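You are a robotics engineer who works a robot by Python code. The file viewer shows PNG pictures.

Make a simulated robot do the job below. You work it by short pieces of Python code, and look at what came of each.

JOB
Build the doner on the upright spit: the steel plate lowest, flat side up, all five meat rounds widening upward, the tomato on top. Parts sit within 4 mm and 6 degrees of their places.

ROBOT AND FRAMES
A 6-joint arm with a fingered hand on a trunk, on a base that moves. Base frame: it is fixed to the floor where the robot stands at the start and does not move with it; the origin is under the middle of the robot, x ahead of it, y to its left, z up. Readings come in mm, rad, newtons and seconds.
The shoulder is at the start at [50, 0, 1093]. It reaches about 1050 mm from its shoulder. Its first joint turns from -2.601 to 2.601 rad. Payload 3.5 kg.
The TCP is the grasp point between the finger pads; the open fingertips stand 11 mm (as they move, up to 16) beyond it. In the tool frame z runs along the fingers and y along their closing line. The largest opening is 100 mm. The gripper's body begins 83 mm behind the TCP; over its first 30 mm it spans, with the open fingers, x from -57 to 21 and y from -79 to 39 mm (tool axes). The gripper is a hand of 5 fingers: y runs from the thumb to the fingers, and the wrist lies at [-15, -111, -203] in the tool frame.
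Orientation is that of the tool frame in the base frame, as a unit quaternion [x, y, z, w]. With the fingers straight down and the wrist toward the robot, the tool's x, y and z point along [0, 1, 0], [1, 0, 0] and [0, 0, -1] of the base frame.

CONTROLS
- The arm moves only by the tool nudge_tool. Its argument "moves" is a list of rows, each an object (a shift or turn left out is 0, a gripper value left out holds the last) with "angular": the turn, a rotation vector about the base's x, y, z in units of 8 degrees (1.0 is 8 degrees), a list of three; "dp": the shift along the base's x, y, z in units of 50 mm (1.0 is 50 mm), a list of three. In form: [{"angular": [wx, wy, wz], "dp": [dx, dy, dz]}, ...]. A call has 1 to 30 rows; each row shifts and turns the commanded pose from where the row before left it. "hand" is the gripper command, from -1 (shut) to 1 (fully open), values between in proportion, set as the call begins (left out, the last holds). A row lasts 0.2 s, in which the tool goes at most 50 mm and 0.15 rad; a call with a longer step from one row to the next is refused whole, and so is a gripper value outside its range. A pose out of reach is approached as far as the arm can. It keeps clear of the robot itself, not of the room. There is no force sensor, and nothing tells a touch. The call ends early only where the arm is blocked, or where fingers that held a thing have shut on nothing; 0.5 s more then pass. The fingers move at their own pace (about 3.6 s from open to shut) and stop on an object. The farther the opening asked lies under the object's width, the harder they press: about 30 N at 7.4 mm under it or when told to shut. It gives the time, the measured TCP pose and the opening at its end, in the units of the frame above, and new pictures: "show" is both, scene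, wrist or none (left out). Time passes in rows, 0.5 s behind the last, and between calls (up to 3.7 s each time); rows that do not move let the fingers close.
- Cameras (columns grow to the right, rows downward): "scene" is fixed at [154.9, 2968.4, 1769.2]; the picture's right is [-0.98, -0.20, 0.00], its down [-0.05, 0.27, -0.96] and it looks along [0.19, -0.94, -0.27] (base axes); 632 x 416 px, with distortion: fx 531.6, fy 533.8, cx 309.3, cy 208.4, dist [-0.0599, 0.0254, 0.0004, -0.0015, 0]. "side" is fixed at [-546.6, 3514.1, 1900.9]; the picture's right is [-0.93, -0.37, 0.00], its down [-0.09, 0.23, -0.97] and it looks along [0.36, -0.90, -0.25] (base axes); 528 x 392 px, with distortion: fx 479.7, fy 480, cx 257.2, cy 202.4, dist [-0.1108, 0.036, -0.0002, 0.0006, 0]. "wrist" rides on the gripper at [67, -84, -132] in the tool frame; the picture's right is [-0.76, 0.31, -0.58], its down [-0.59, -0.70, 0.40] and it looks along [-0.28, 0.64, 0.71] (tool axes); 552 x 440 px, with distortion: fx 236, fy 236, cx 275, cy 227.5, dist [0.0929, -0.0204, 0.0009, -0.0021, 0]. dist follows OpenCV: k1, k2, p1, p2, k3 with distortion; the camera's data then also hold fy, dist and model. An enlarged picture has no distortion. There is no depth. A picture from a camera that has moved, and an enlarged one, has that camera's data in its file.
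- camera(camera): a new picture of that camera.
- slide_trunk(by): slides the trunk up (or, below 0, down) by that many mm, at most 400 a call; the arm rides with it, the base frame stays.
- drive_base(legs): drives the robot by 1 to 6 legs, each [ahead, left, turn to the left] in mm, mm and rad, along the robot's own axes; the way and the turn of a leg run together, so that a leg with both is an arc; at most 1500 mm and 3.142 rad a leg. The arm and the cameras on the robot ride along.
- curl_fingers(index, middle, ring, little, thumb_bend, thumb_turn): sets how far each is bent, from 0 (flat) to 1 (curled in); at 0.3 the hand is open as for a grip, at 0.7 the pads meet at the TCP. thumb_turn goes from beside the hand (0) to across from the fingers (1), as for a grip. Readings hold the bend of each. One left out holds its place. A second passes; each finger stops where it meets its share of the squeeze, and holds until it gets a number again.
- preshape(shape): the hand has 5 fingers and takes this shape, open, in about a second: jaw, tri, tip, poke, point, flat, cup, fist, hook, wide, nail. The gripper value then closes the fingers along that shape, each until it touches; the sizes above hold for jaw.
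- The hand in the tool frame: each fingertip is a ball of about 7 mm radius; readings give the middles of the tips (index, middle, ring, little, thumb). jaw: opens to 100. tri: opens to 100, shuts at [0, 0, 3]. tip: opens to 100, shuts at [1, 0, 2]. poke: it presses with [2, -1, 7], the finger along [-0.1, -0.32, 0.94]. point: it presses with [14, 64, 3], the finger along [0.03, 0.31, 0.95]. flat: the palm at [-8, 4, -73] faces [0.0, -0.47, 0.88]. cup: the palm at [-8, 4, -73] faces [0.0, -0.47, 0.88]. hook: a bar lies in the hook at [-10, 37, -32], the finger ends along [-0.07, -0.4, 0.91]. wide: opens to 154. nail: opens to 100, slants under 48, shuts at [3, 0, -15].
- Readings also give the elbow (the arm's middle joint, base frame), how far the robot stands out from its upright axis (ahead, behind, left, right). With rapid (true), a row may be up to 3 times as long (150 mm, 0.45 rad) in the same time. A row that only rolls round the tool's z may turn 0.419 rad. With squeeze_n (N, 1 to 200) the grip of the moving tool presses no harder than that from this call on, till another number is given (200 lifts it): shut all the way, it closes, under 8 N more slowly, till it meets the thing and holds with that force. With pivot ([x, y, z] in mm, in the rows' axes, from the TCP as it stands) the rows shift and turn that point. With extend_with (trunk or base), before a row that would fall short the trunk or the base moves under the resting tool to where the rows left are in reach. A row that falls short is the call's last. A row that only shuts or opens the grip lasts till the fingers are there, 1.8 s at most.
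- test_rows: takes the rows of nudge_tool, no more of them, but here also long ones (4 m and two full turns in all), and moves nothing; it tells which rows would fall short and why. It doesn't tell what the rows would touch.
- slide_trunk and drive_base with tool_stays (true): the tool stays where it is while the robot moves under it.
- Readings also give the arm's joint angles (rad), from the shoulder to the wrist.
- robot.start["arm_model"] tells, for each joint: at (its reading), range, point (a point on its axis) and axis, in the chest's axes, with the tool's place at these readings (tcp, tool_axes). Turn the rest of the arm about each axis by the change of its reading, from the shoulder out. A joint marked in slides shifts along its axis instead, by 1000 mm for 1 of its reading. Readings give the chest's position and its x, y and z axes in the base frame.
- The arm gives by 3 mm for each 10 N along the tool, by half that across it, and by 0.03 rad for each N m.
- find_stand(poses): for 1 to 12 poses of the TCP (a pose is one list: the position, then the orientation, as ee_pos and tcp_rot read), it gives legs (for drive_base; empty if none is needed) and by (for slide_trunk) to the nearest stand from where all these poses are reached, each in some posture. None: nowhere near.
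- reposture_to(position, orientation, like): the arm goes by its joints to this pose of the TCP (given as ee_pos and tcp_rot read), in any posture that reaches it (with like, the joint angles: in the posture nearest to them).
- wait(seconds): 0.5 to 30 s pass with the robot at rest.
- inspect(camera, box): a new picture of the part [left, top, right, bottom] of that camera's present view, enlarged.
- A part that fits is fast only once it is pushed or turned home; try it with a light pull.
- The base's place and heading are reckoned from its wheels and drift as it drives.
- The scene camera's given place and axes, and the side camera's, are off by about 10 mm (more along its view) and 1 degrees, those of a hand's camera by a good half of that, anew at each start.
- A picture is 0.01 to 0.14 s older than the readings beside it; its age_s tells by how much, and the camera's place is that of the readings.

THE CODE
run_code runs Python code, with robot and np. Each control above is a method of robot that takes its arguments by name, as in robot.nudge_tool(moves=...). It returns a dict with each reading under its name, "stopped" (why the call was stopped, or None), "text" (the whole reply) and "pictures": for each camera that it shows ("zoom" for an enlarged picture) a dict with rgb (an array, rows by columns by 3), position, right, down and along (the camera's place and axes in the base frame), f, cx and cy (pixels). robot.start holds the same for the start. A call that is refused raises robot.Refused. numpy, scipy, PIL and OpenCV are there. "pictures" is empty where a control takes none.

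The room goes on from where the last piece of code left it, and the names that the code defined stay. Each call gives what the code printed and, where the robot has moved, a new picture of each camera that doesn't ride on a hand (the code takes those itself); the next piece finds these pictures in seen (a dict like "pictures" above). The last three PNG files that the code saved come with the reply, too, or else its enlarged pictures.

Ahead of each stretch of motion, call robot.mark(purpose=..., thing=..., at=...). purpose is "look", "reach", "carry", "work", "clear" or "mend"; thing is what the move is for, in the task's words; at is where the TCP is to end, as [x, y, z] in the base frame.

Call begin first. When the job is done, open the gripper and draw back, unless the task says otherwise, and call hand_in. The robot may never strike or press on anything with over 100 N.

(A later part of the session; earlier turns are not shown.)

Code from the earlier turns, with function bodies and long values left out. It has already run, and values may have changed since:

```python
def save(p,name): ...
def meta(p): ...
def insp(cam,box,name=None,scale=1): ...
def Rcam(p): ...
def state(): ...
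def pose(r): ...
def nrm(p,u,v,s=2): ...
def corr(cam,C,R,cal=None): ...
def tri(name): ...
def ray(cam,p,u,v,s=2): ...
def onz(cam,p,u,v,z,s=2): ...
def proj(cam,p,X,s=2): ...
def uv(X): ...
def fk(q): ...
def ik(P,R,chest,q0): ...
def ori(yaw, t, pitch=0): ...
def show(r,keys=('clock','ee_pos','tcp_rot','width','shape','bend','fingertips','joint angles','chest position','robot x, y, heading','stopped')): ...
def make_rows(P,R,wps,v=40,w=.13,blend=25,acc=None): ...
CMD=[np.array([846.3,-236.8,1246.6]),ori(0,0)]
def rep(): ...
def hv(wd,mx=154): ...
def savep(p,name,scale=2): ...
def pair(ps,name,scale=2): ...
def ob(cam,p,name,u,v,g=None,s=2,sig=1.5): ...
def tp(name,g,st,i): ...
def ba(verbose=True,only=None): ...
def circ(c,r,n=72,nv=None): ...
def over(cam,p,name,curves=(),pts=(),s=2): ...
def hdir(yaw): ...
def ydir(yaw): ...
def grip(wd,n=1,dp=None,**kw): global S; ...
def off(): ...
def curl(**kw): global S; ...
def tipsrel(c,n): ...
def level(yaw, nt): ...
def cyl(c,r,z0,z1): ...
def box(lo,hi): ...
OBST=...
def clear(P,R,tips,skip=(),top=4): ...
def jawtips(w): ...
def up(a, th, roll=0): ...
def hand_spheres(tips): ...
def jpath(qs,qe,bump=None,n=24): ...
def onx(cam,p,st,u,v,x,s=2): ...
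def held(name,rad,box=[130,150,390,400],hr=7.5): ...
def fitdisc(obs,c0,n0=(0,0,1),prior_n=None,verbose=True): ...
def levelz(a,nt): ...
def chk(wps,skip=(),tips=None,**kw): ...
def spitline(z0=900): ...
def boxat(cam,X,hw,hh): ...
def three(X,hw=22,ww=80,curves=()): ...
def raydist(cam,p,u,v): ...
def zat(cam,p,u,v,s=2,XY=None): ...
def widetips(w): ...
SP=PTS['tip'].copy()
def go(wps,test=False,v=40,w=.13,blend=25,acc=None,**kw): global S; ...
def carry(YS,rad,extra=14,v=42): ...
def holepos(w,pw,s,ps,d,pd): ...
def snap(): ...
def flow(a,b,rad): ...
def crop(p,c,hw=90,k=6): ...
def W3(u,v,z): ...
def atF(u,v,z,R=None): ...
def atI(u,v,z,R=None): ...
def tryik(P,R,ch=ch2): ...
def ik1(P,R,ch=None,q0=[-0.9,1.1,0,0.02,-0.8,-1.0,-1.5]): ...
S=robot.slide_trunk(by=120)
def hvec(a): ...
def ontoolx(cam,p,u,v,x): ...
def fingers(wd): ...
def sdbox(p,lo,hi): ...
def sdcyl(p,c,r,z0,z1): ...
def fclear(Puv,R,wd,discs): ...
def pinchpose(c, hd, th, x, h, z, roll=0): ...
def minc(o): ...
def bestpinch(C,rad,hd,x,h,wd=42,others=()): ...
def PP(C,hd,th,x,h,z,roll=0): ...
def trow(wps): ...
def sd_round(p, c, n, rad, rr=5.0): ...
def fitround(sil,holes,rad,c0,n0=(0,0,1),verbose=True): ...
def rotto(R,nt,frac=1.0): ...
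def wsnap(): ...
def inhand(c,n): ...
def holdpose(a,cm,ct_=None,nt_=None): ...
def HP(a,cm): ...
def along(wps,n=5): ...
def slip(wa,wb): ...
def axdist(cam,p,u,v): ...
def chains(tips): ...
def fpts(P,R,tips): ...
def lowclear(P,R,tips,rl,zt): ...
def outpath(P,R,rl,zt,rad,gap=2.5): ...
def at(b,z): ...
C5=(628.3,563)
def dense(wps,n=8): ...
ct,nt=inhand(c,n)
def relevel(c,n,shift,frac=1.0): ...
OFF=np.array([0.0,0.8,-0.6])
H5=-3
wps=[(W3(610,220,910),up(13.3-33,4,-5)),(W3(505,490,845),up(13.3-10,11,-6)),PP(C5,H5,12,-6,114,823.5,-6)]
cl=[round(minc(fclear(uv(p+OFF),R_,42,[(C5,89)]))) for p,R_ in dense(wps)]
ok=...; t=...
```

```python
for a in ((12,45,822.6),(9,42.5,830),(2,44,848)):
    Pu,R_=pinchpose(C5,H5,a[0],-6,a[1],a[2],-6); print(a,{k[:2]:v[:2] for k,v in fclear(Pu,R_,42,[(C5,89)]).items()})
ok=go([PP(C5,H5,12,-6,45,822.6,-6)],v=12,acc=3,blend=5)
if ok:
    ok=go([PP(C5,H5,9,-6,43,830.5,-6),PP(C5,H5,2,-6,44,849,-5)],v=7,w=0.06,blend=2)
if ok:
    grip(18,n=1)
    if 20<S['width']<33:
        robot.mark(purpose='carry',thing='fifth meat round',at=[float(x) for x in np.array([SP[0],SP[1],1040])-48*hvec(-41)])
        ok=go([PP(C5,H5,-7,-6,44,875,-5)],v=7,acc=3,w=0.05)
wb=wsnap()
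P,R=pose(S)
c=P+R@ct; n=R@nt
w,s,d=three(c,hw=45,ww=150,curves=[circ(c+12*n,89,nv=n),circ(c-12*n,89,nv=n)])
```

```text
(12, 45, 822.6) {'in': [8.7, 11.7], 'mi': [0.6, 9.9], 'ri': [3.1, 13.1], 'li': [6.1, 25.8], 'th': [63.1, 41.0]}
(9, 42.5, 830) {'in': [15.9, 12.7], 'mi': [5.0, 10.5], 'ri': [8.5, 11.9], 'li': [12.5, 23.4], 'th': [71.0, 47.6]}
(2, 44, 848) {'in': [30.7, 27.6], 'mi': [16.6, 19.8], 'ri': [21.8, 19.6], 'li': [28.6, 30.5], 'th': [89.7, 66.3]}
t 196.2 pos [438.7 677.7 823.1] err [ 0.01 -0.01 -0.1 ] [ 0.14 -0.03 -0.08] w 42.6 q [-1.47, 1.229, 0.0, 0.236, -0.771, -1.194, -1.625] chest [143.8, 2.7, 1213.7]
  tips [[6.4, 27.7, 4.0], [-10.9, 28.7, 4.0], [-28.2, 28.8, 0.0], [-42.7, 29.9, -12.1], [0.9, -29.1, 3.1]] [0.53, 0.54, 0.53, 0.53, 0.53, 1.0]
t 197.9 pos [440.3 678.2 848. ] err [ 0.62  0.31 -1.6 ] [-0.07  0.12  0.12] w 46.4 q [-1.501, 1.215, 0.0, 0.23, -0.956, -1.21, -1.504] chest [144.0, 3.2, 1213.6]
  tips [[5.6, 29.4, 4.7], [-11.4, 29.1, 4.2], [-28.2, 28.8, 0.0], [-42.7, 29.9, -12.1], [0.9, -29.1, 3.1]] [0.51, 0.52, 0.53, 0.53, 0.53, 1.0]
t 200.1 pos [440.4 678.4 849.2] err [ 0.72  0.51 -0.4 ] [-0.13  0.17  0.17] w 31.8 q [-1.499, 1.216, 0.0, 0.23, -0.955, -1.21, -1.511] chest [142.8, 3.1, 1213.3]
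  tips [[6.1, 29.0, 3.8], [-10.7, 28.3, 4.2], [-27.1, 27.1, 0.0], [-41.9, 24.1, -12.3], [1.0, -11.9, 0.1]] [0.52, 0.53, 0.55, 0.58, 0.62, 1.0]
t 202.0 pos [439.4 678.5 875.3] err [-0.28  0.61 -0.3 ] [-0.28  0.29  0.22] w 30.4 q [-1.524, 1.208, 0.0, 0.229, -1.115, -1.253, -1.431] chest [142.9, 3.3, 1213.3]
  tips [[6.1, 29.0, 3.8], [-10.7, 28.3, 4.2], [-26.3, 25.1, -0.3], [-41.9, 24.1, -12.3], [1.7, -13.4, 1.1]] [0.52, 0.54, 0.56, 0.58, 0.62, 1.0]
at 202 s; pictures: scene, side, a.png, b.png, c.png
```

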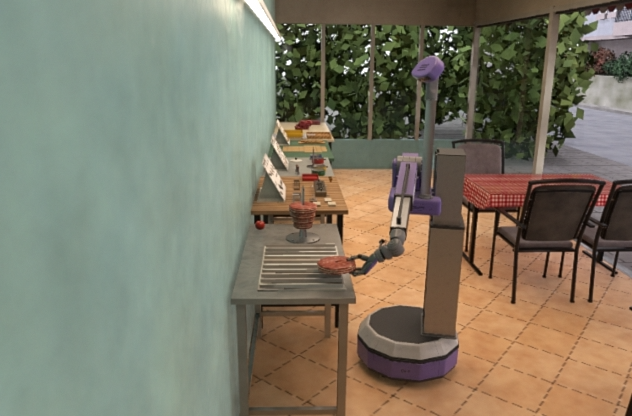

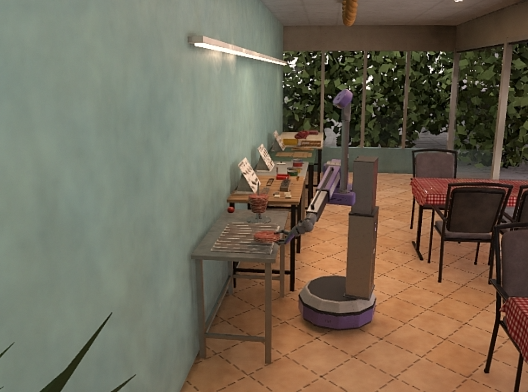

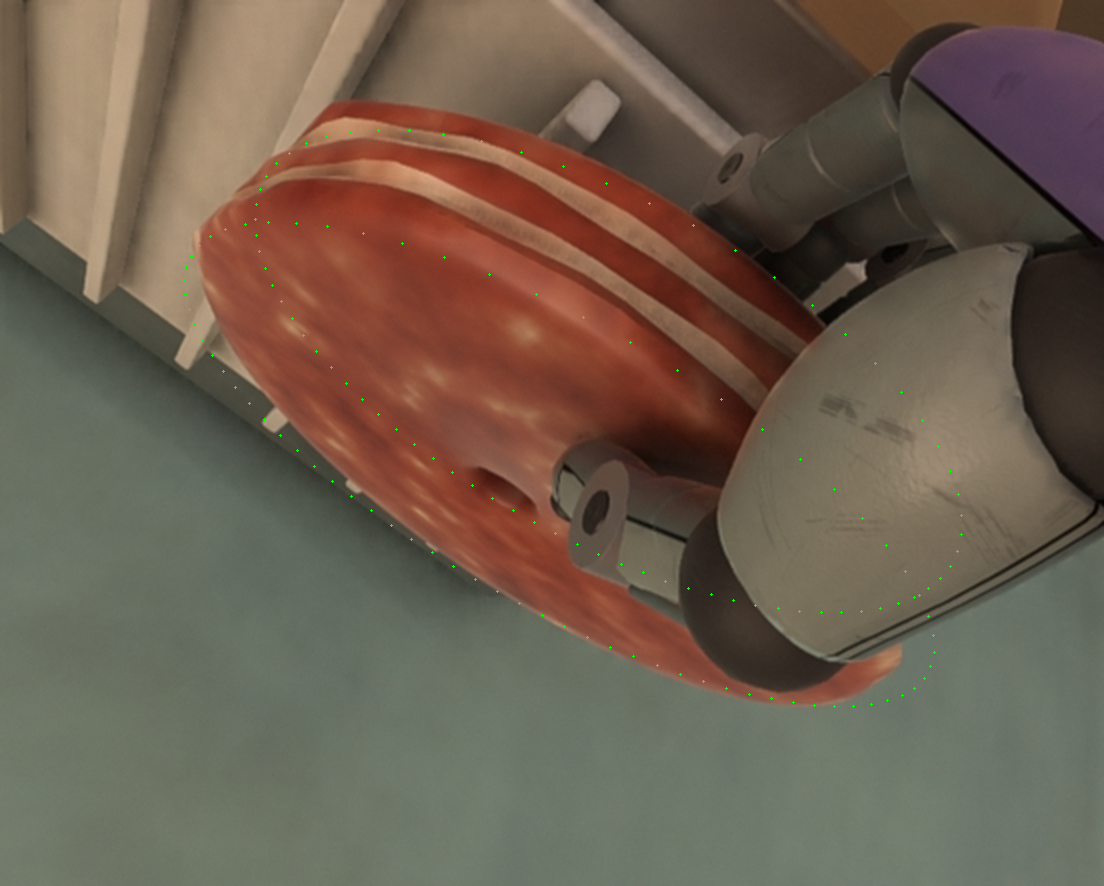

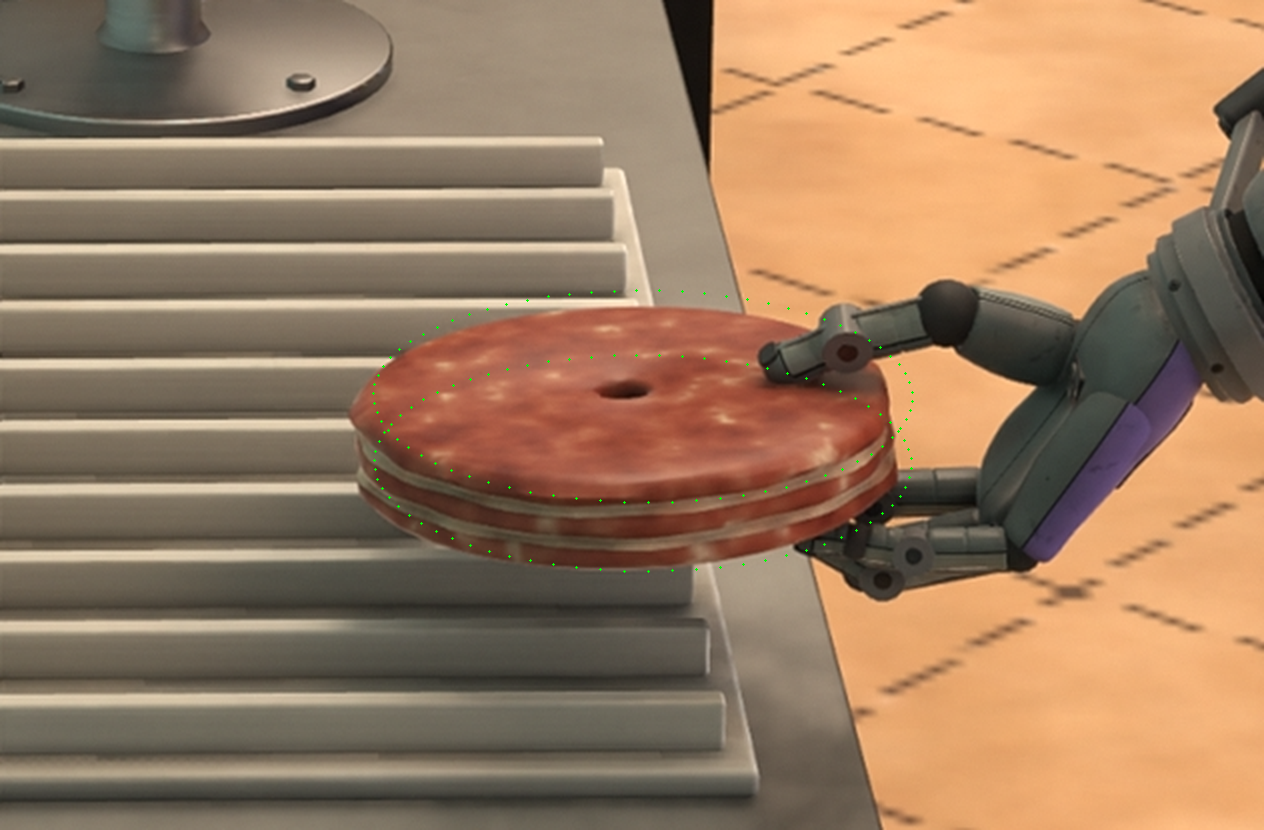

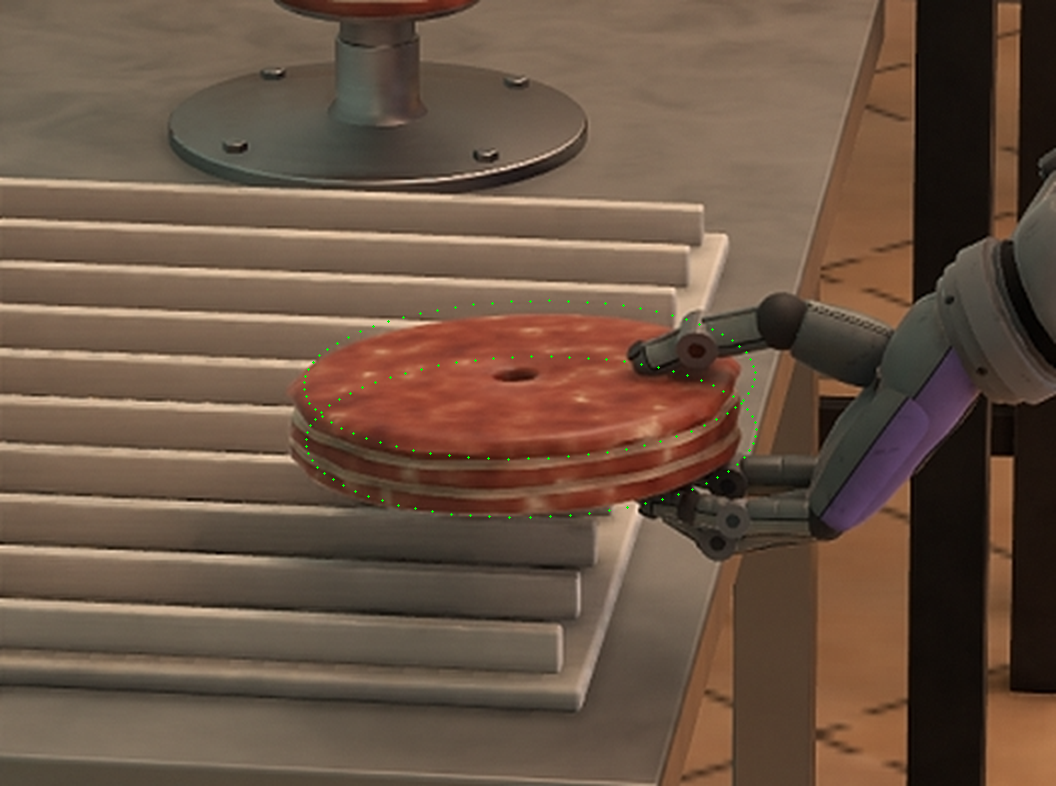

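```python
sil=[('wrist',w,[(196,250),(225,335),(300,435),(400,525),(500,591),(600,645),(700,687),(800,706),(870,690),(380,102),(460,113),(540,136),(640,180),(720,232),(790,291)]),
     ('scene',s,[(355,450),(400,357),(480,324),(560,310),(660,306),(740,314),(893,440),(420,538),(500,559),(600,567),(700,561),(780,546)]),
     ('side',d,[(290,420),(340,353),(420,326),(500,315),(580,314),(640,321),(741,405),(350,498),(430,512),(510,515),(590,510)])]
c,n=fitround(sil,[('wrist',w,(503,491)),('scene',s,(622,389)),('side',d,(516,375))],89,c,n)
ct,nt=inhand(c,n)
OFF=np.array([1.0,1.2,-0.5])
top=np.array([SP[0],SP[1],1126.])
wps=[HP(8,c+[25,-30,45]),HP(-26,[768,262,1138]),HP(-42,top)]
for p_,R_ in wps: print(np.round(ik1(p_,R_)[0],3).tolist())
along(wps)
chk(wps,skip=('m5',),v=32,w=0.08,blend=35,acc=6)
go(wps,test=True,v=32,w=0.08,blend=35,acc=6)
```

```text
mid [489.39 691.79 865.66] n [0.058, -0.029, 0.998] tilt 3.7 res [-0.3, -0.6, 0.4, 0.6, -0.5, -1.2, -1.2, -1.0, 0.3, 0.2, -0.3, -0.0, 0.6, 0.7, 0.5, 0.7, -0.6, 0.3, 0.4, 0.2, -0.5, -0.3, -0.6, -0.8, -0.9, -0.9, -0.7, 1.1, -1.7, -0.0, 0.5, 0.6, -0.0, -0.7, -0.2, -0.4, -0.1, 0.6, 1.0, -1.3, 0.6, -0.8, 0.2, -0.9, 0.1, 0.2, -0.5]
tool [-5.31 15.14 50.11] [0.128, -0.977, 0.168] roll 7.4 droop 9.6 uv n [ 0.05 -0.04  1.  ]
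[[-19.8, 45.5], [-21.3, 43.1], [-20.9, 51.4], [-23.9, 68.9], [20.6, 53.3]]
[-1.496, 1.241, 0.0, 0.206, -1.151, -1.314, -1.471]
[-0.864, 1.58, 0.0, 0.047, -1.092, -1.429, -1.8]
[-0.647, 1.557, 0.0, 0.022, -1.098, -1.473, -1.751]
min [-1.518, 1.212, 0.0, 0.024, -1.151, -1.473, -1.799] max [-0.647, 1.579, 0.0, 0.226, -1.092, -1.265, -1.433]
27 rows; q end [-0.65  1.56  0.    0.02 -1.1  -1.47 -1.75] margins [1.04 0.54 0.02 1.72 0.53 1.22] [(31.2, 'spit', 'middle'), (34.8, 'rib9', 'middle'), (35.6, 'table', 'middle'), (44.2, 'rib8', 'index'), (45.2, 'rackbase', 'middle')]
27 NOT MOVED every row is in reach
fingertips at the last pose, as now bent (base frame): [[737.0, 123.0, 1107.0], [748.0, 136.0, 1106.0], [756.0, 151.0, 1106.0], [757.0, 170.0, 1102.0], [736.0, 137.0, 1147.0]]
at 202 s; pictures: scene, side
```

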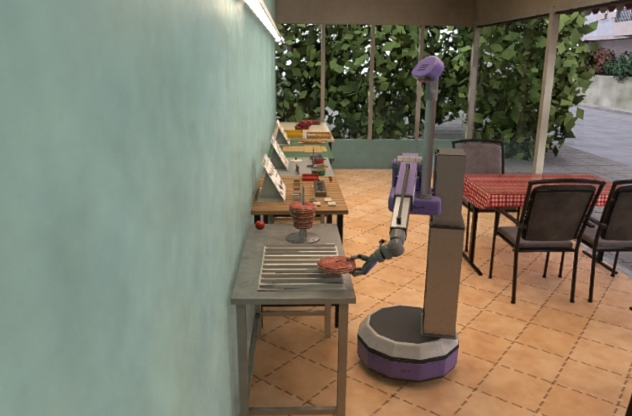

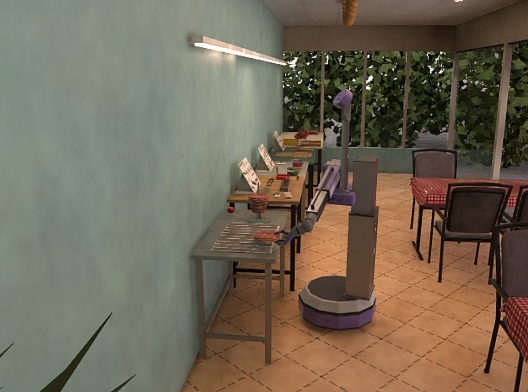

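```python
wa=wb
ok=go(wps,v=32,w=0.08,blend=35,acc=6)
wb=wsnap(); slip(wa,wb)
P,R=pose(S)
c=P+R@ct; n=R@nt; print(c,n)
w,s,d=three(c-[0,0,10],hw=34,ww=130,curves=[circ(c+12*n,89,nv=n),circ(c-12*n,89,nv=n),spitline()])
```

```text
t 208.6 pos [ 736.5  135.2 1133.2] err [ 0.04 -1.01 -0.38] [-0.13 -0.13  0.01] w 30.4 q [-0.649, 1.557, 0.0, 0.023, -1.1, -1.473, -1.747] chest [145.8, 2.3, 1213.3]
  tips [[6.1, 29.0, 3.8], [-10.7, 28.3, 4.2], [-27.3, 26.1, -0.3], [-41.9, 24.1, -12.3], [1.8, -12.8, 1.5]] [0.52, 0.53, 0.55, 0.58, 0.62, 1.0]
slip px median [0.35 2.68] n 25
[ 777.4   102.83 1126.28] [-0.  0.  1.]
at 209 s; pictures: scene, side, a.png, b.png, c.png
```

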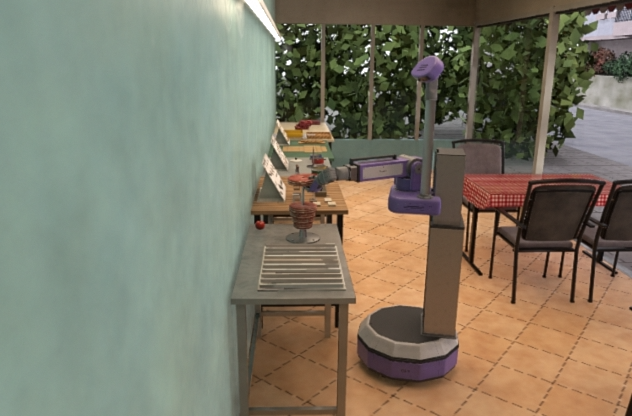

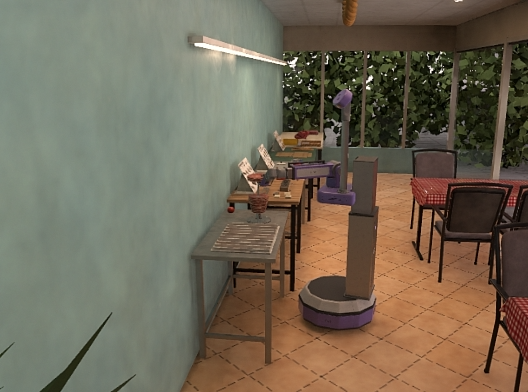

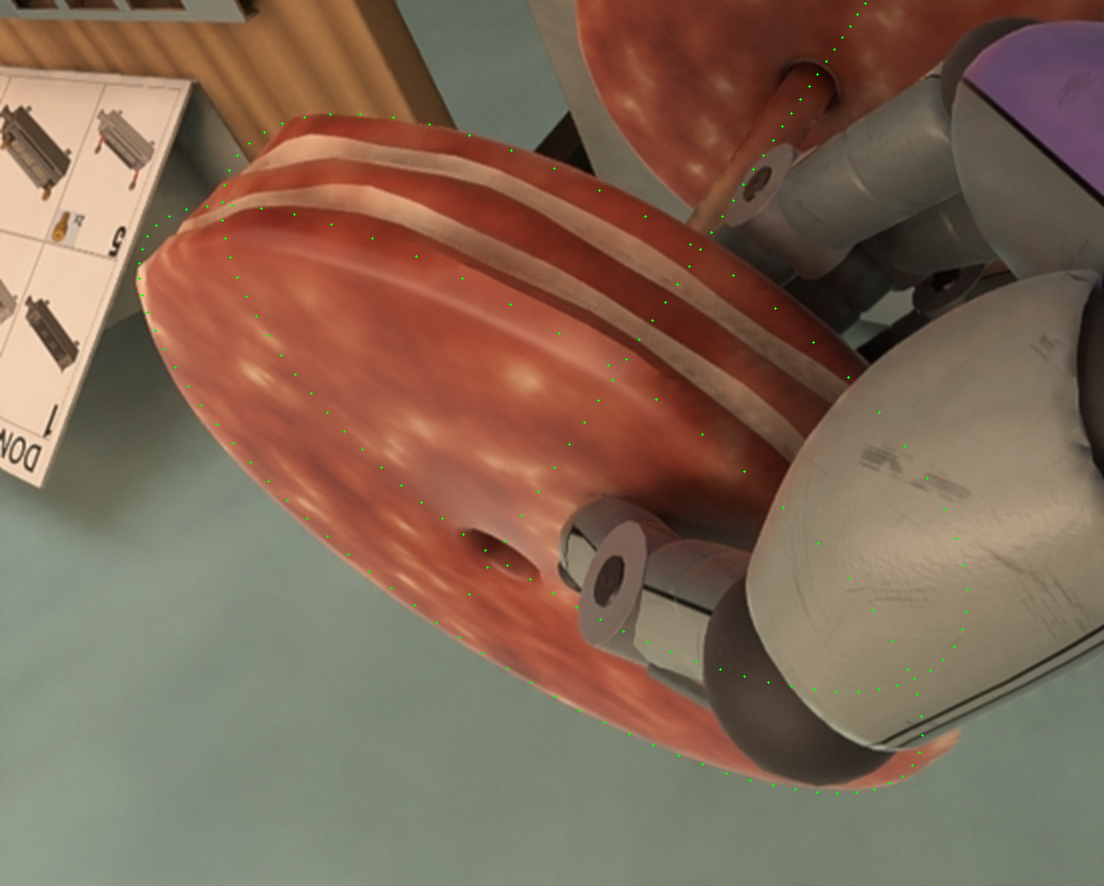

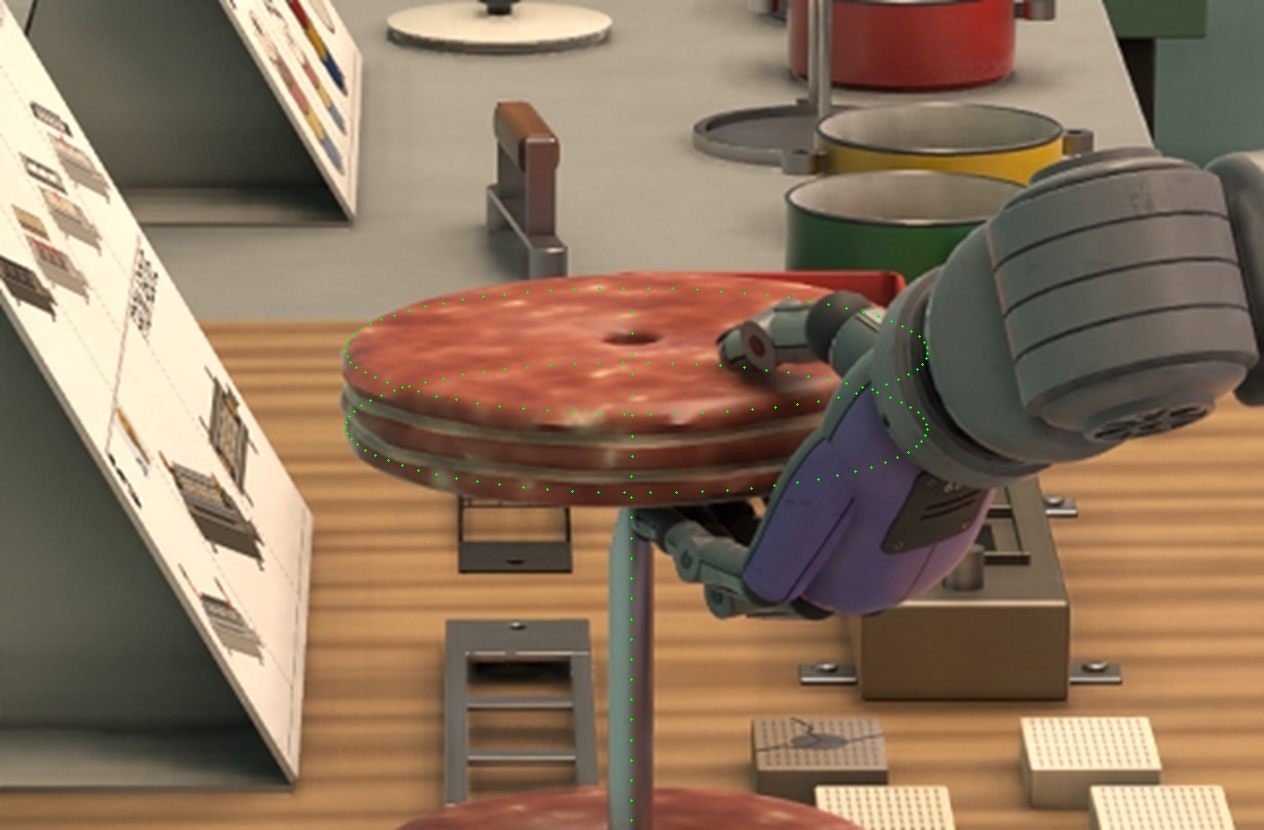

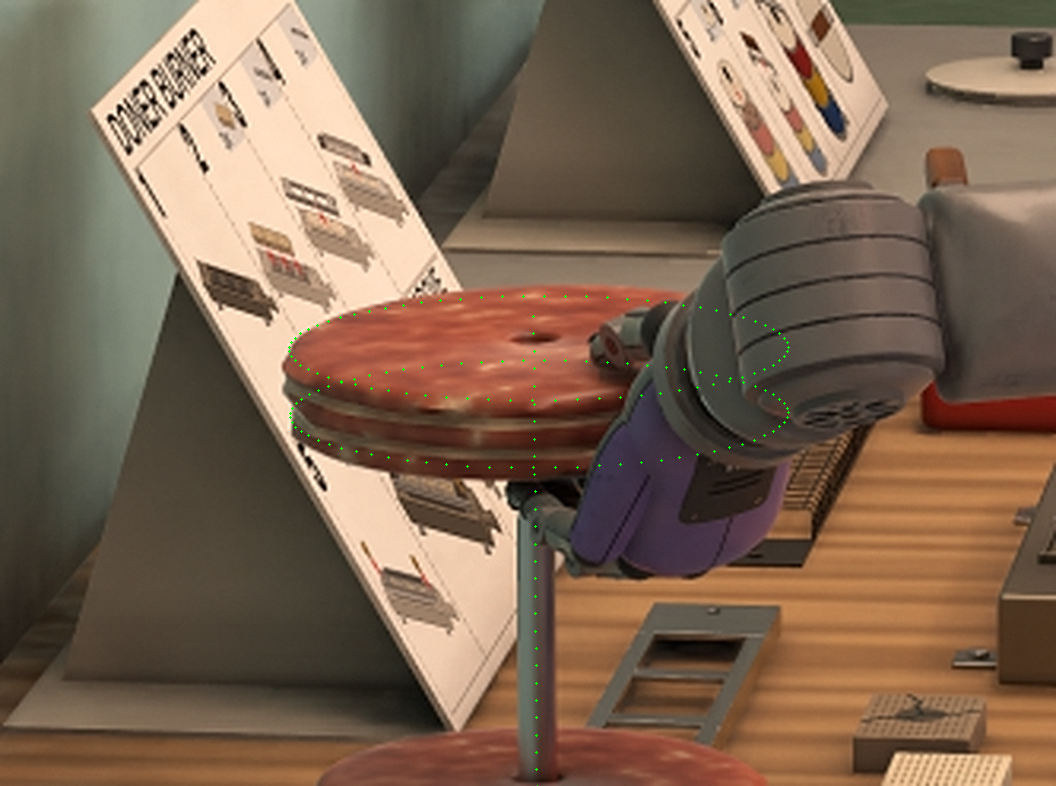

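```python
sil=[('wrist',w,[(137,285),(165,370),(240,470),(340,557),(440,629),(540,689),(640,739),(740,777),(850,792),(360,116),(460,129),(560,161),(660,210),(760,271),(840,335)]),
     ('scene',s,[(342,390),(400,309),(480,287),(560,276),(400,480),(480,499),(580,506),(680,505),(750,499)]),
     ('side',d,[(284,390),(340,314),(420,296),(520,286),(620,286),(340,460),(420,474),(500,479),(570,478)])]
c,n=fitround(sil,[('wrist',w,(503,555)),('scene',s,(632,338)),('side',d,(535,338))],89,c,n)
ct,nt=inhand(c,n)
for px in ((696,208),(740,142),(780,82),(832,98),(808,136)): print(px,axdist('wrist',w,*px))
print('hole',axdist('wrist',w,503,555),axdist('scene',s,632,338),axdist('side',d,535,338))
print('spit',axdist('scene',s,631,600),axdist('side',d,536.5,600))
```

```text
mid [ 777.08  106.04 1126.41] n [0.017, 0.022, 1.0] tilt 1.6 res [0.3, -0.5, -0.1, -0.8, -1.0, -1.3, -1.2, -1.0, -1.5, 0.9, 0.8, 0.9, 0.7, 1.1, 1.2, 0.6, 0.3, 0.9, 1.3, -0.5, -0.3, -0.7, -0.6, -0.5, 1.1, 0.3, 0.3, 0.5, 0.6, -0.9, -1.0, -0.7, -0.4, 0.4, -1.1, 2.5, -1.6, 0.1, -1.8, -0.2, 0.2, -1.4]
tool [-7.4  14.32 47.78] [0.101, -0.981, 0.169] roll 5.8 droop 9.7 uv n [0.02 0.02 1.  ]
[[-20.4, 43.7], [-21.4, 40.6], [-21.7, 48.8], [-23.2, 66.0], [19.7, 50.7]]
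(696, 208) (6.9, array([0.44, 0.9 ]))
(740, 142) (7.34, array([0.45, 0.9 ]))
(780, 82) (7.79, array([0.45, 0.89]))
(832, 98) (-7.24, array([0.38, 0.92]))
(808, 136) (-7.34, array([0.38, 0.92]))
hole (-1.24, array([0.41, 0.91])) (-0.07, array([0.98, 0.21])) (0.37, array([0.93, 0.37]))
spit (-0.24, array([0.98, 0.21])) (0.26, array([0.93, 0.37]))
at 209 s; pictures: none, as the robot has not moved
```

```python
p0,Rn=relevel(c,n,[0.8,-1.1,0],0.8)
e,o=outpath(p0+[0.5,1,0],Rn,81,981.5,89); print(e); print(np.array(o).tolist())
wa=wb
ZL=o[0][1]+6.5
ok=go([(p0+[0,0,-9],Rn),(np.array([p0[0],p0[1],ZL]),Rn)],v=9,acc=4,blend=3)
wb=wsnap(); slip(wa,wb)
P,R=pose(S)
c=P+R@ct; n=R@nt; print(c,n)
w,s,d=three(c-[0,0,10],hw=34,ww=130,curves=[circ(c+15.2*n,8,nv=n),circ(c+12*n,89,nv=n),circ(c-12*n,89,nv=n)])
```

```text
[-0.69  0.73  0.  ]
[[0.0, 1045.7, 44.2, 9.6], [4.0, 1045.7, 44.2, 9.6], [8.0, 1045.3, 43.8, 9.6], [12.0, 1043.0, 41.5, 9.6], [16.0, 1039.8, 38.3, 9.6], [20.0, 1036.6, 35.1, 9.6], [24.0, 1033.5, 32.0, 9.6], [28.0, 1030.1, 28.6, 9.6], [32.0, 1027.1, 25.6, 9.6], [36.0, 1023.8, 22.3, 9.6], [40.0, 1020.7, 19.2, 10.0], [44.0, 1017.5, 16.0, 11.2], [48.0, 1012.3, 10.7, 13.3], [52.0, 971.5, 0.0, 8.5], [56.0, 971.5, 0.0, 12.5], [60.0, 971.5, 0.0, 16.5]]
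t 211.2 pos [ 738.2  135.8 1051.7] err [ 1.04  0.81 -0.5 ] [-0.03 -0.08  0.08] w 29.9 q [-0.644, 1.398, 0.0, 0.026, -1.115, -1.388, -1.585] chest [145.8, 2.2, 1213.3]
  tips [[6.1, 29.0, 3.8], [-10.7, 28.3, 4.2], [-27.3, 26.1, -0.3], [-41.9, 24.1, -12.3], [1.8, -12.8, 1.5]] [0.52, 0.53, 0.55, 0.58, 0.62, 1.0]
slip px median [0.07 0.02] n 21
[ 778.9   106.83 1044.87] [0. 0. 1.]
at 211 s; pictures: scene, side, a.png, b.png, c.png
```

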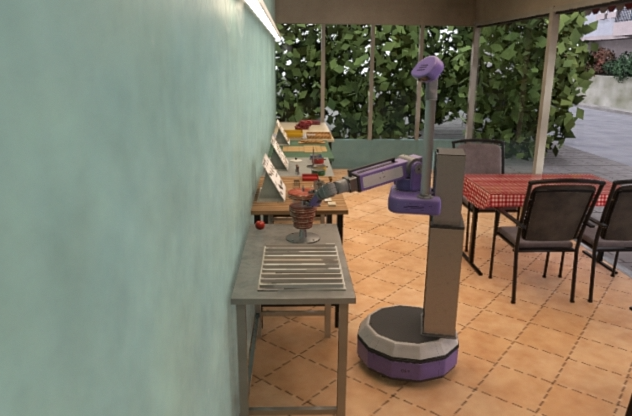

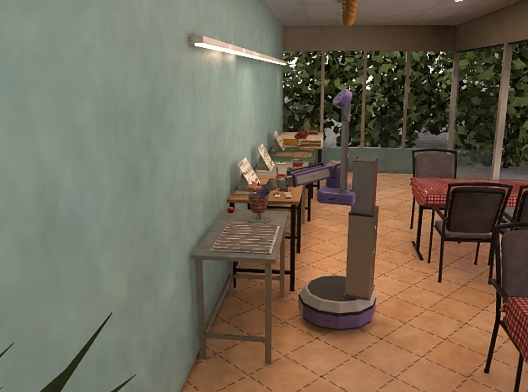

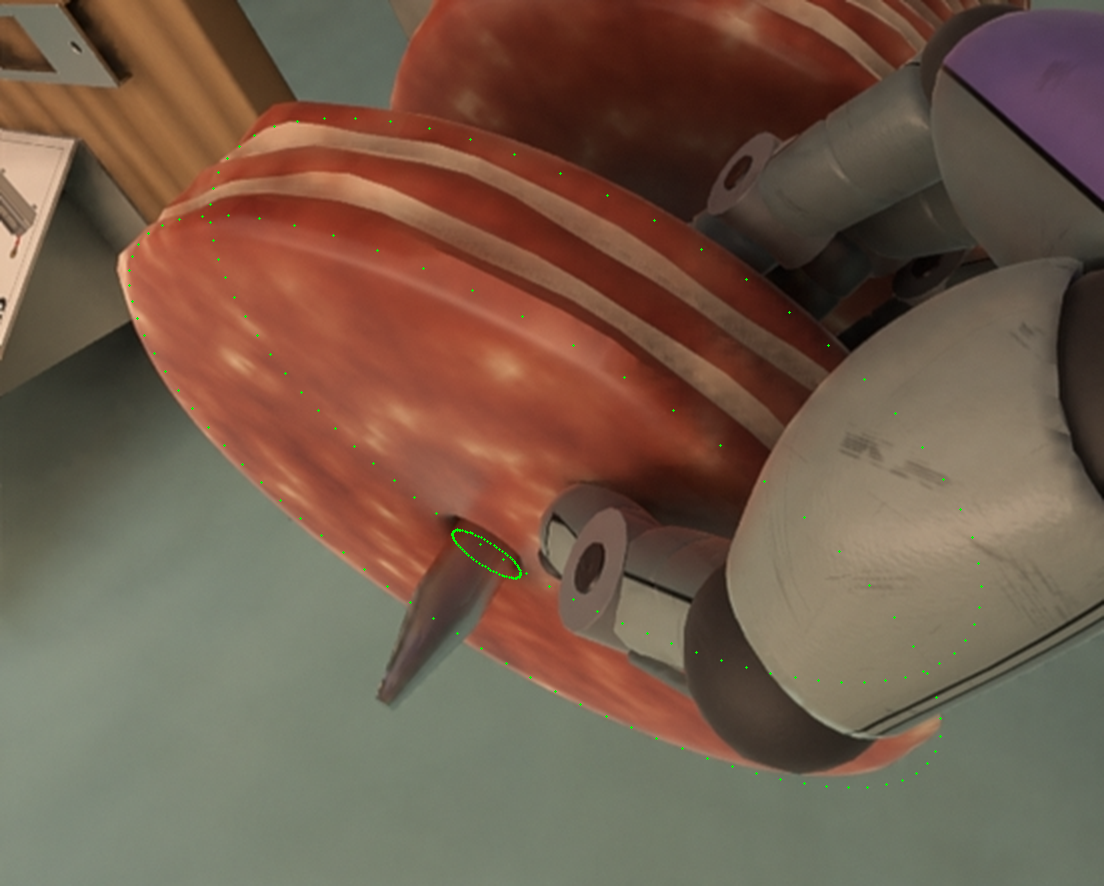

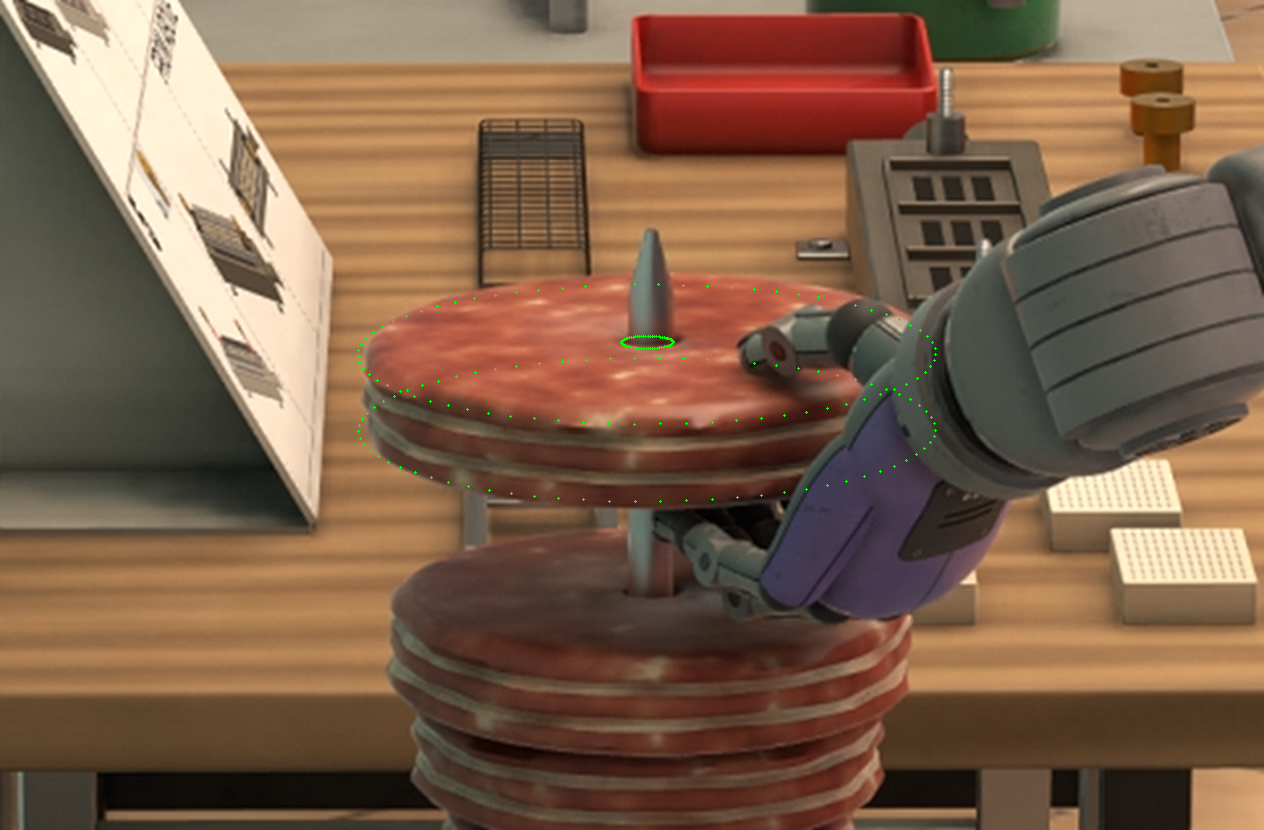

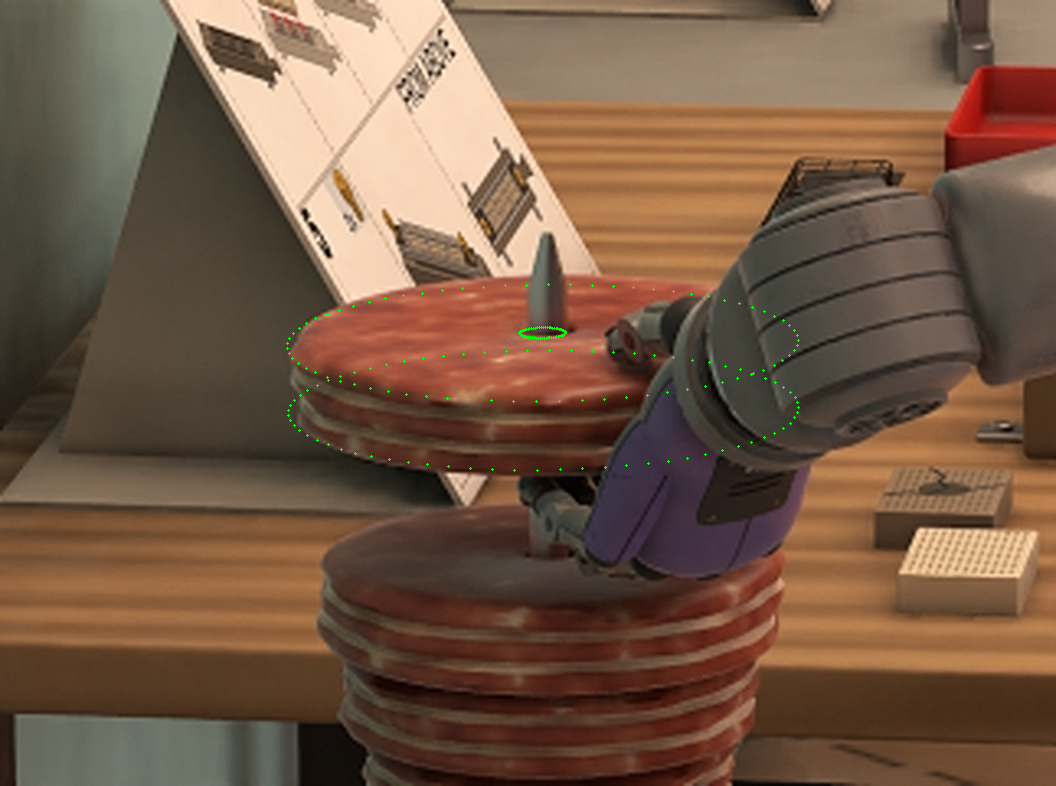

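```python
p0=CMD[0].copy()
robot.mark(purpose='clear',thing='fifth meat round',at=[float(x) for x in at(72,990)[0]])
grip(42,n=1)
ok=go([at(9,1050.5),at(48,1016),at(53,1005),at(55,993),at(72,990)],v=7,acc=3,blend=3)
w,s,d=three(np.array([SP[0],SP[1],965]),hw=42,ww=150,curves=[circ(np.array([SP[0],SP[1],1012.4]),8)])
```

```text
t 212.5 pos [ 736.6  135.6 1052.2] err [-0.56  0.61  0.  ] [0.01 0.04 0.18] w 50.1 q [-0.646, 1.4, 0.0, 0.026, -1.112, -1.389, -1.588] chest [145.3, 2.4, 1213.3]
  tips [[6.1, 36.8, 2.9], [-10.3, 36.4, 2.2], [-27.2, 33.9, -0.1], [-41.3, 31.3, -12.4], [-0.4, -27.8, 3.1]] [0.46, 0.47, 0.49, 0.53, 0.52, 1.0]
t 217.1 pos [688.3 187.1 990.4] err [ 0.61 -0.2   0.4 ] [-0.1  -0.13 -0.1 ] w 41.4 q [-0.789, 1.279, 0.0, 0.038, -1.107, -1.461, -1.415] chest [143.6, 1.8, 1213.1]
  tips [[6.0, 29.2, 3.6], [-10.6, 29.3, 3.0], [-27.9, 28.9, -0.1], [-42.0, 29.2, -11.8], [0.5, -28.7, 2.8]] [0.52, 0.53, 0.53, 0.53, 0.53, 1.0]
at 217 s; pictures: scene, side, a.png, b.png, c.png
```

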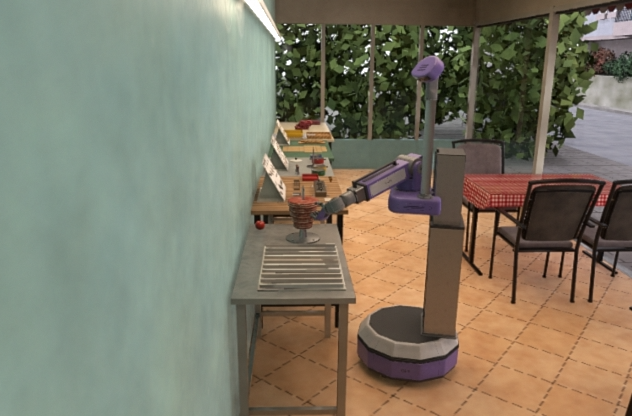

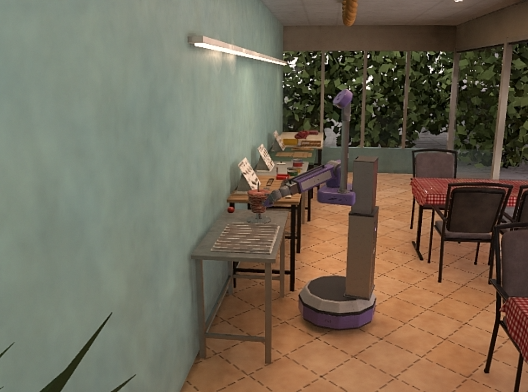

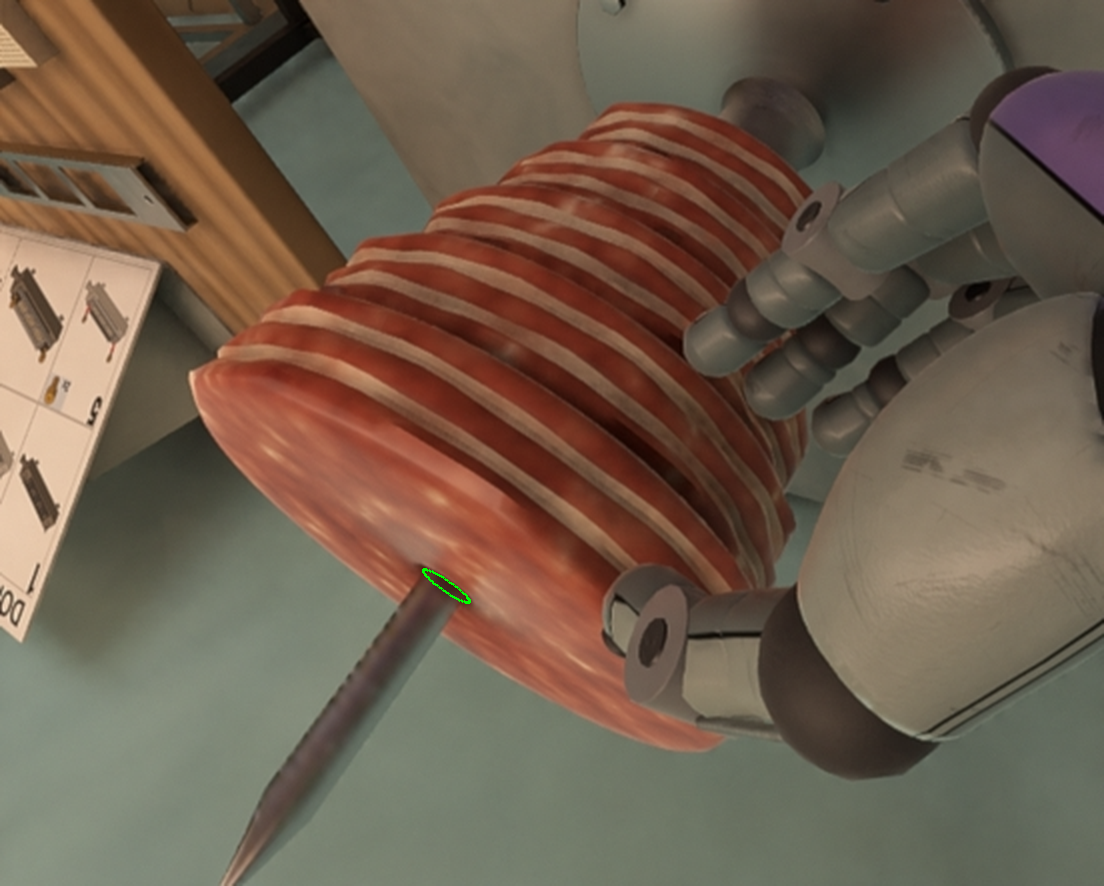

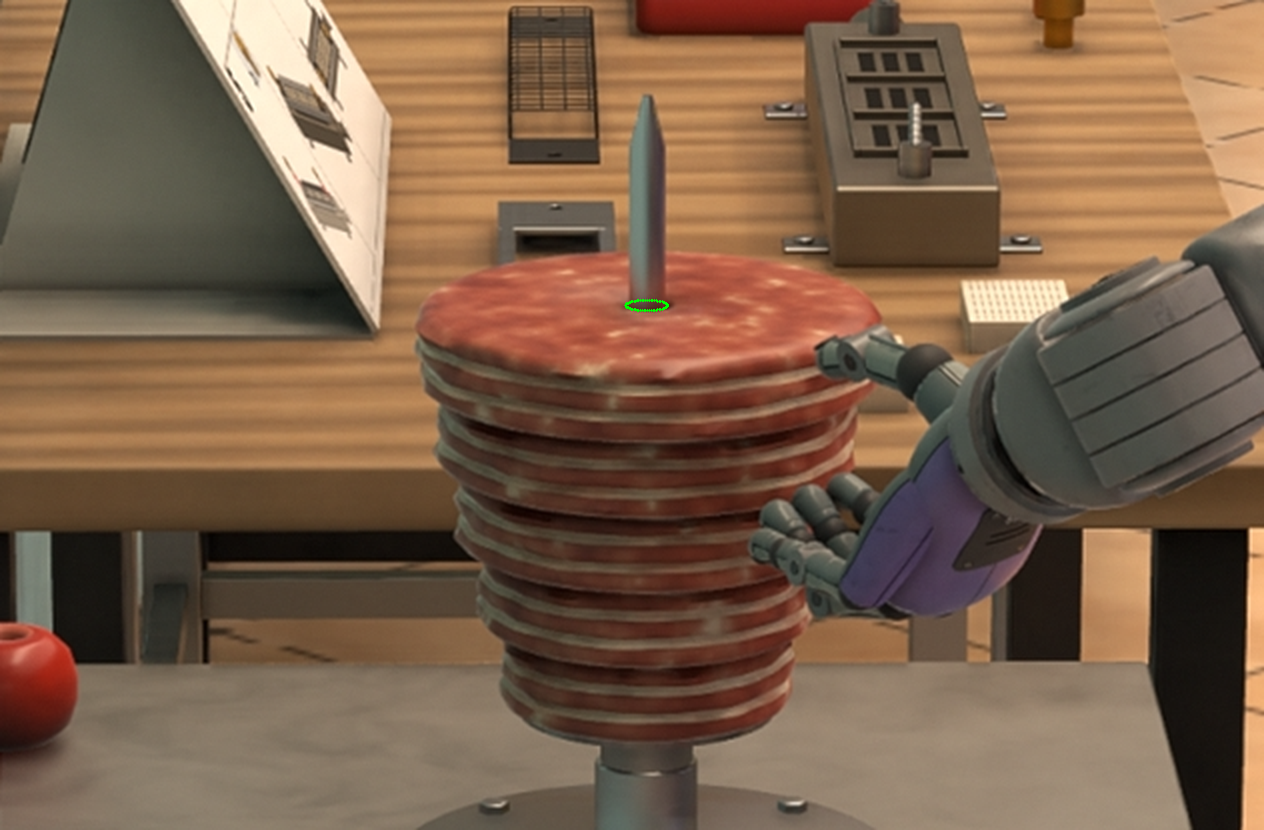

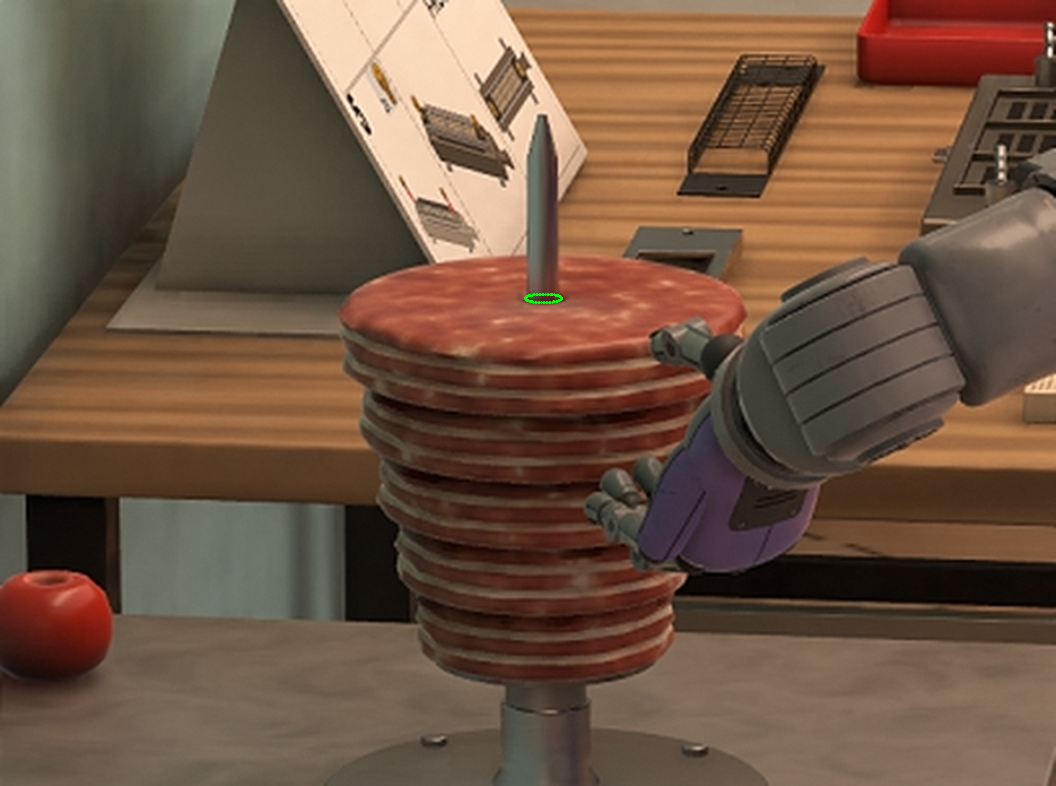

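```python
OBST['m5']=cyl(np.array([SP[0],SP[1],1013]),89,981.5,1013.5)
print([c_.cell_contents for c_ in OBST['wall'].__closure__], OBST['wall'].__code__.co_freevars)
TM=np.array([1074.3,-11.3,803.5])
_,s,d=three(TM,hw=20,ww=60,curves=[circ(TM,29.5),circ(TM+[0,0,24],8)]) if False else (None,None,None)
def two(X,hw,curves=()):
    out=[]
    for cam,nm in (('scene','b.png'),('side','c.png')):
        p=np.ravel(proj(cam,seen[cam],X,1)); W_,H_=(632,416) if cam=='scene' else (528,392)
        k=hw*(1 if cam=='scene' else 0.72)
        z=robot.inspect(camera=cam,box=[int(round(p[0]-k)),int(round(p[1]-k*H_/W_)),int(round(p[0]+k)),int(round(p[1]+k*H_/W_))])['pictures']['zoom']
        over(cam,z,nm,curves=curves); out.append(z)
    return out
s,d=two(TM,30,[circ(TM,29.5),circ(TM+[0,0,24],8)])
RT=ori(-20,8,0)
Pg=TM-RT@np.array([-2,0,3.5])
qg=ik1(Pg,RT,q0=[0,1.4,0,0.25,0,-1,0])[0]; print(Pg,qg)
qe=ik1(Pg+[0,0,55],RT,q0=qg)[0]; print(qe)
qs=np.array(S['joint angles'])
def armclear(wp,q0):
    m=1e9
    for p,R_ in wp:
        q0,_,pts=ik1(p,R_,q0=q0)
        t=np.linspace(0,1,40)[:,None]
        A=np.vstack([pts[1]+(pts[5]-pts[1])*t,pts[5]+(p+R_@np.array([-15,-55,-127])-pts[5])*t])
        m=min(m,(sdcyl(A,SP,7,900,1095)-55).min(),(sdcyl(A,SP,89,900,1014)-55).min())
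    return round(m,1)
for bump in ([-0.12,0.22,0,0.05,0,0,0],[-0.2,0.16,0,0.09,0,0,0],[-0.2,0.2,0,0.07,0,0,0]):
    wp=jpath(qs,qe,np.array(bump))
    print(bump,[np.round(p).astype(int).tolist() for p,R_ in wp[1::3]], 'arm',armclear(wp,qs))
    chk(wp,tips=np.array(jawtips(80)).tolist(),v=40,w=0.14,blend=5)
```

```text
[[1300, 2000, 3000], [1118, -2000, 0]] ('hi', 'lo')
[1074.81   -9.9   807.24] [ 0.02  1.3   0.    0.31 -0.15 -0.66  0.46]
[ 0.02  1.37  0.    0.3  -0.14 -0.73  0.45]
[-0.12, 0.22, 0, 0.05, 0, 0, 0] [[731, 228, 1006], [790, 256, 1015], [848, 268, 1020], [907, 264, 1019], [964, 241, 1010], [1017, 197, 989], [1061, 130, 956], [1084, 36, 901]] arm 6.7
25 rows; q end [ 0.02  1.37  0.    0.3  -0.14 -0.73  0.45] margins [1.78 0.62 0.03 1.76 0.55 1.58] [(-6.0, 'wall', 'middle'), (8.8, 'spit', 'arm'), (21.6, 'm4', 'middle'), (26.4, 'tom', 'middle'), (29.1, 'm3', 'middle')]
[-0.2, 0.16, 0, 0.09, 0, 0, 0] [[731, 252, 990], [788, 303, 985], [846, 331, 979], [906, 335, 971], [966, 313, 960], [1022, 261, 944], [1067, 176, 921], [1088, 53, 886]] arm -15.8
26 rows; q end [ 0.02  1.37  0.    0.3  -0.14 -0.73  0.45] margins [1.76 0.62 0.02 1.76 0.55 1.58] [(-24.0, 'wall', 'middle'), (-12.2, 'spit', 'arm'), (21.6, 'm4', 'middle'), (26.4, 'tom', 'middle'), (29.1, 'm3', 'middle')]
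[-0.2, 0.2, 0, 0.07, 0, 0, 0] [[728, 249, 1001], [782, 297, 1004], [839, 324, 1006], [897, 329, 1003], [957, 308, 993], [1014, 258, 974], [1062, 175, 944], [1086, 53, 896]] arm -7.7
26 rows; q end [ 0.02  1.37  0.    0.3  -0.14 -0.73  0.45] margins [1.76 0.62 0.03 1.76 0.55 1.58] [(-18.5, 'wall', 'middle'), (-2.7, 'spit', 'arm'), (21.6, 'm4', 'middle'), (26.4, 'tom', 'middle'), (29.1, 'm3', 'middle')]
at 217 s; pictures: b.png, c.png
```

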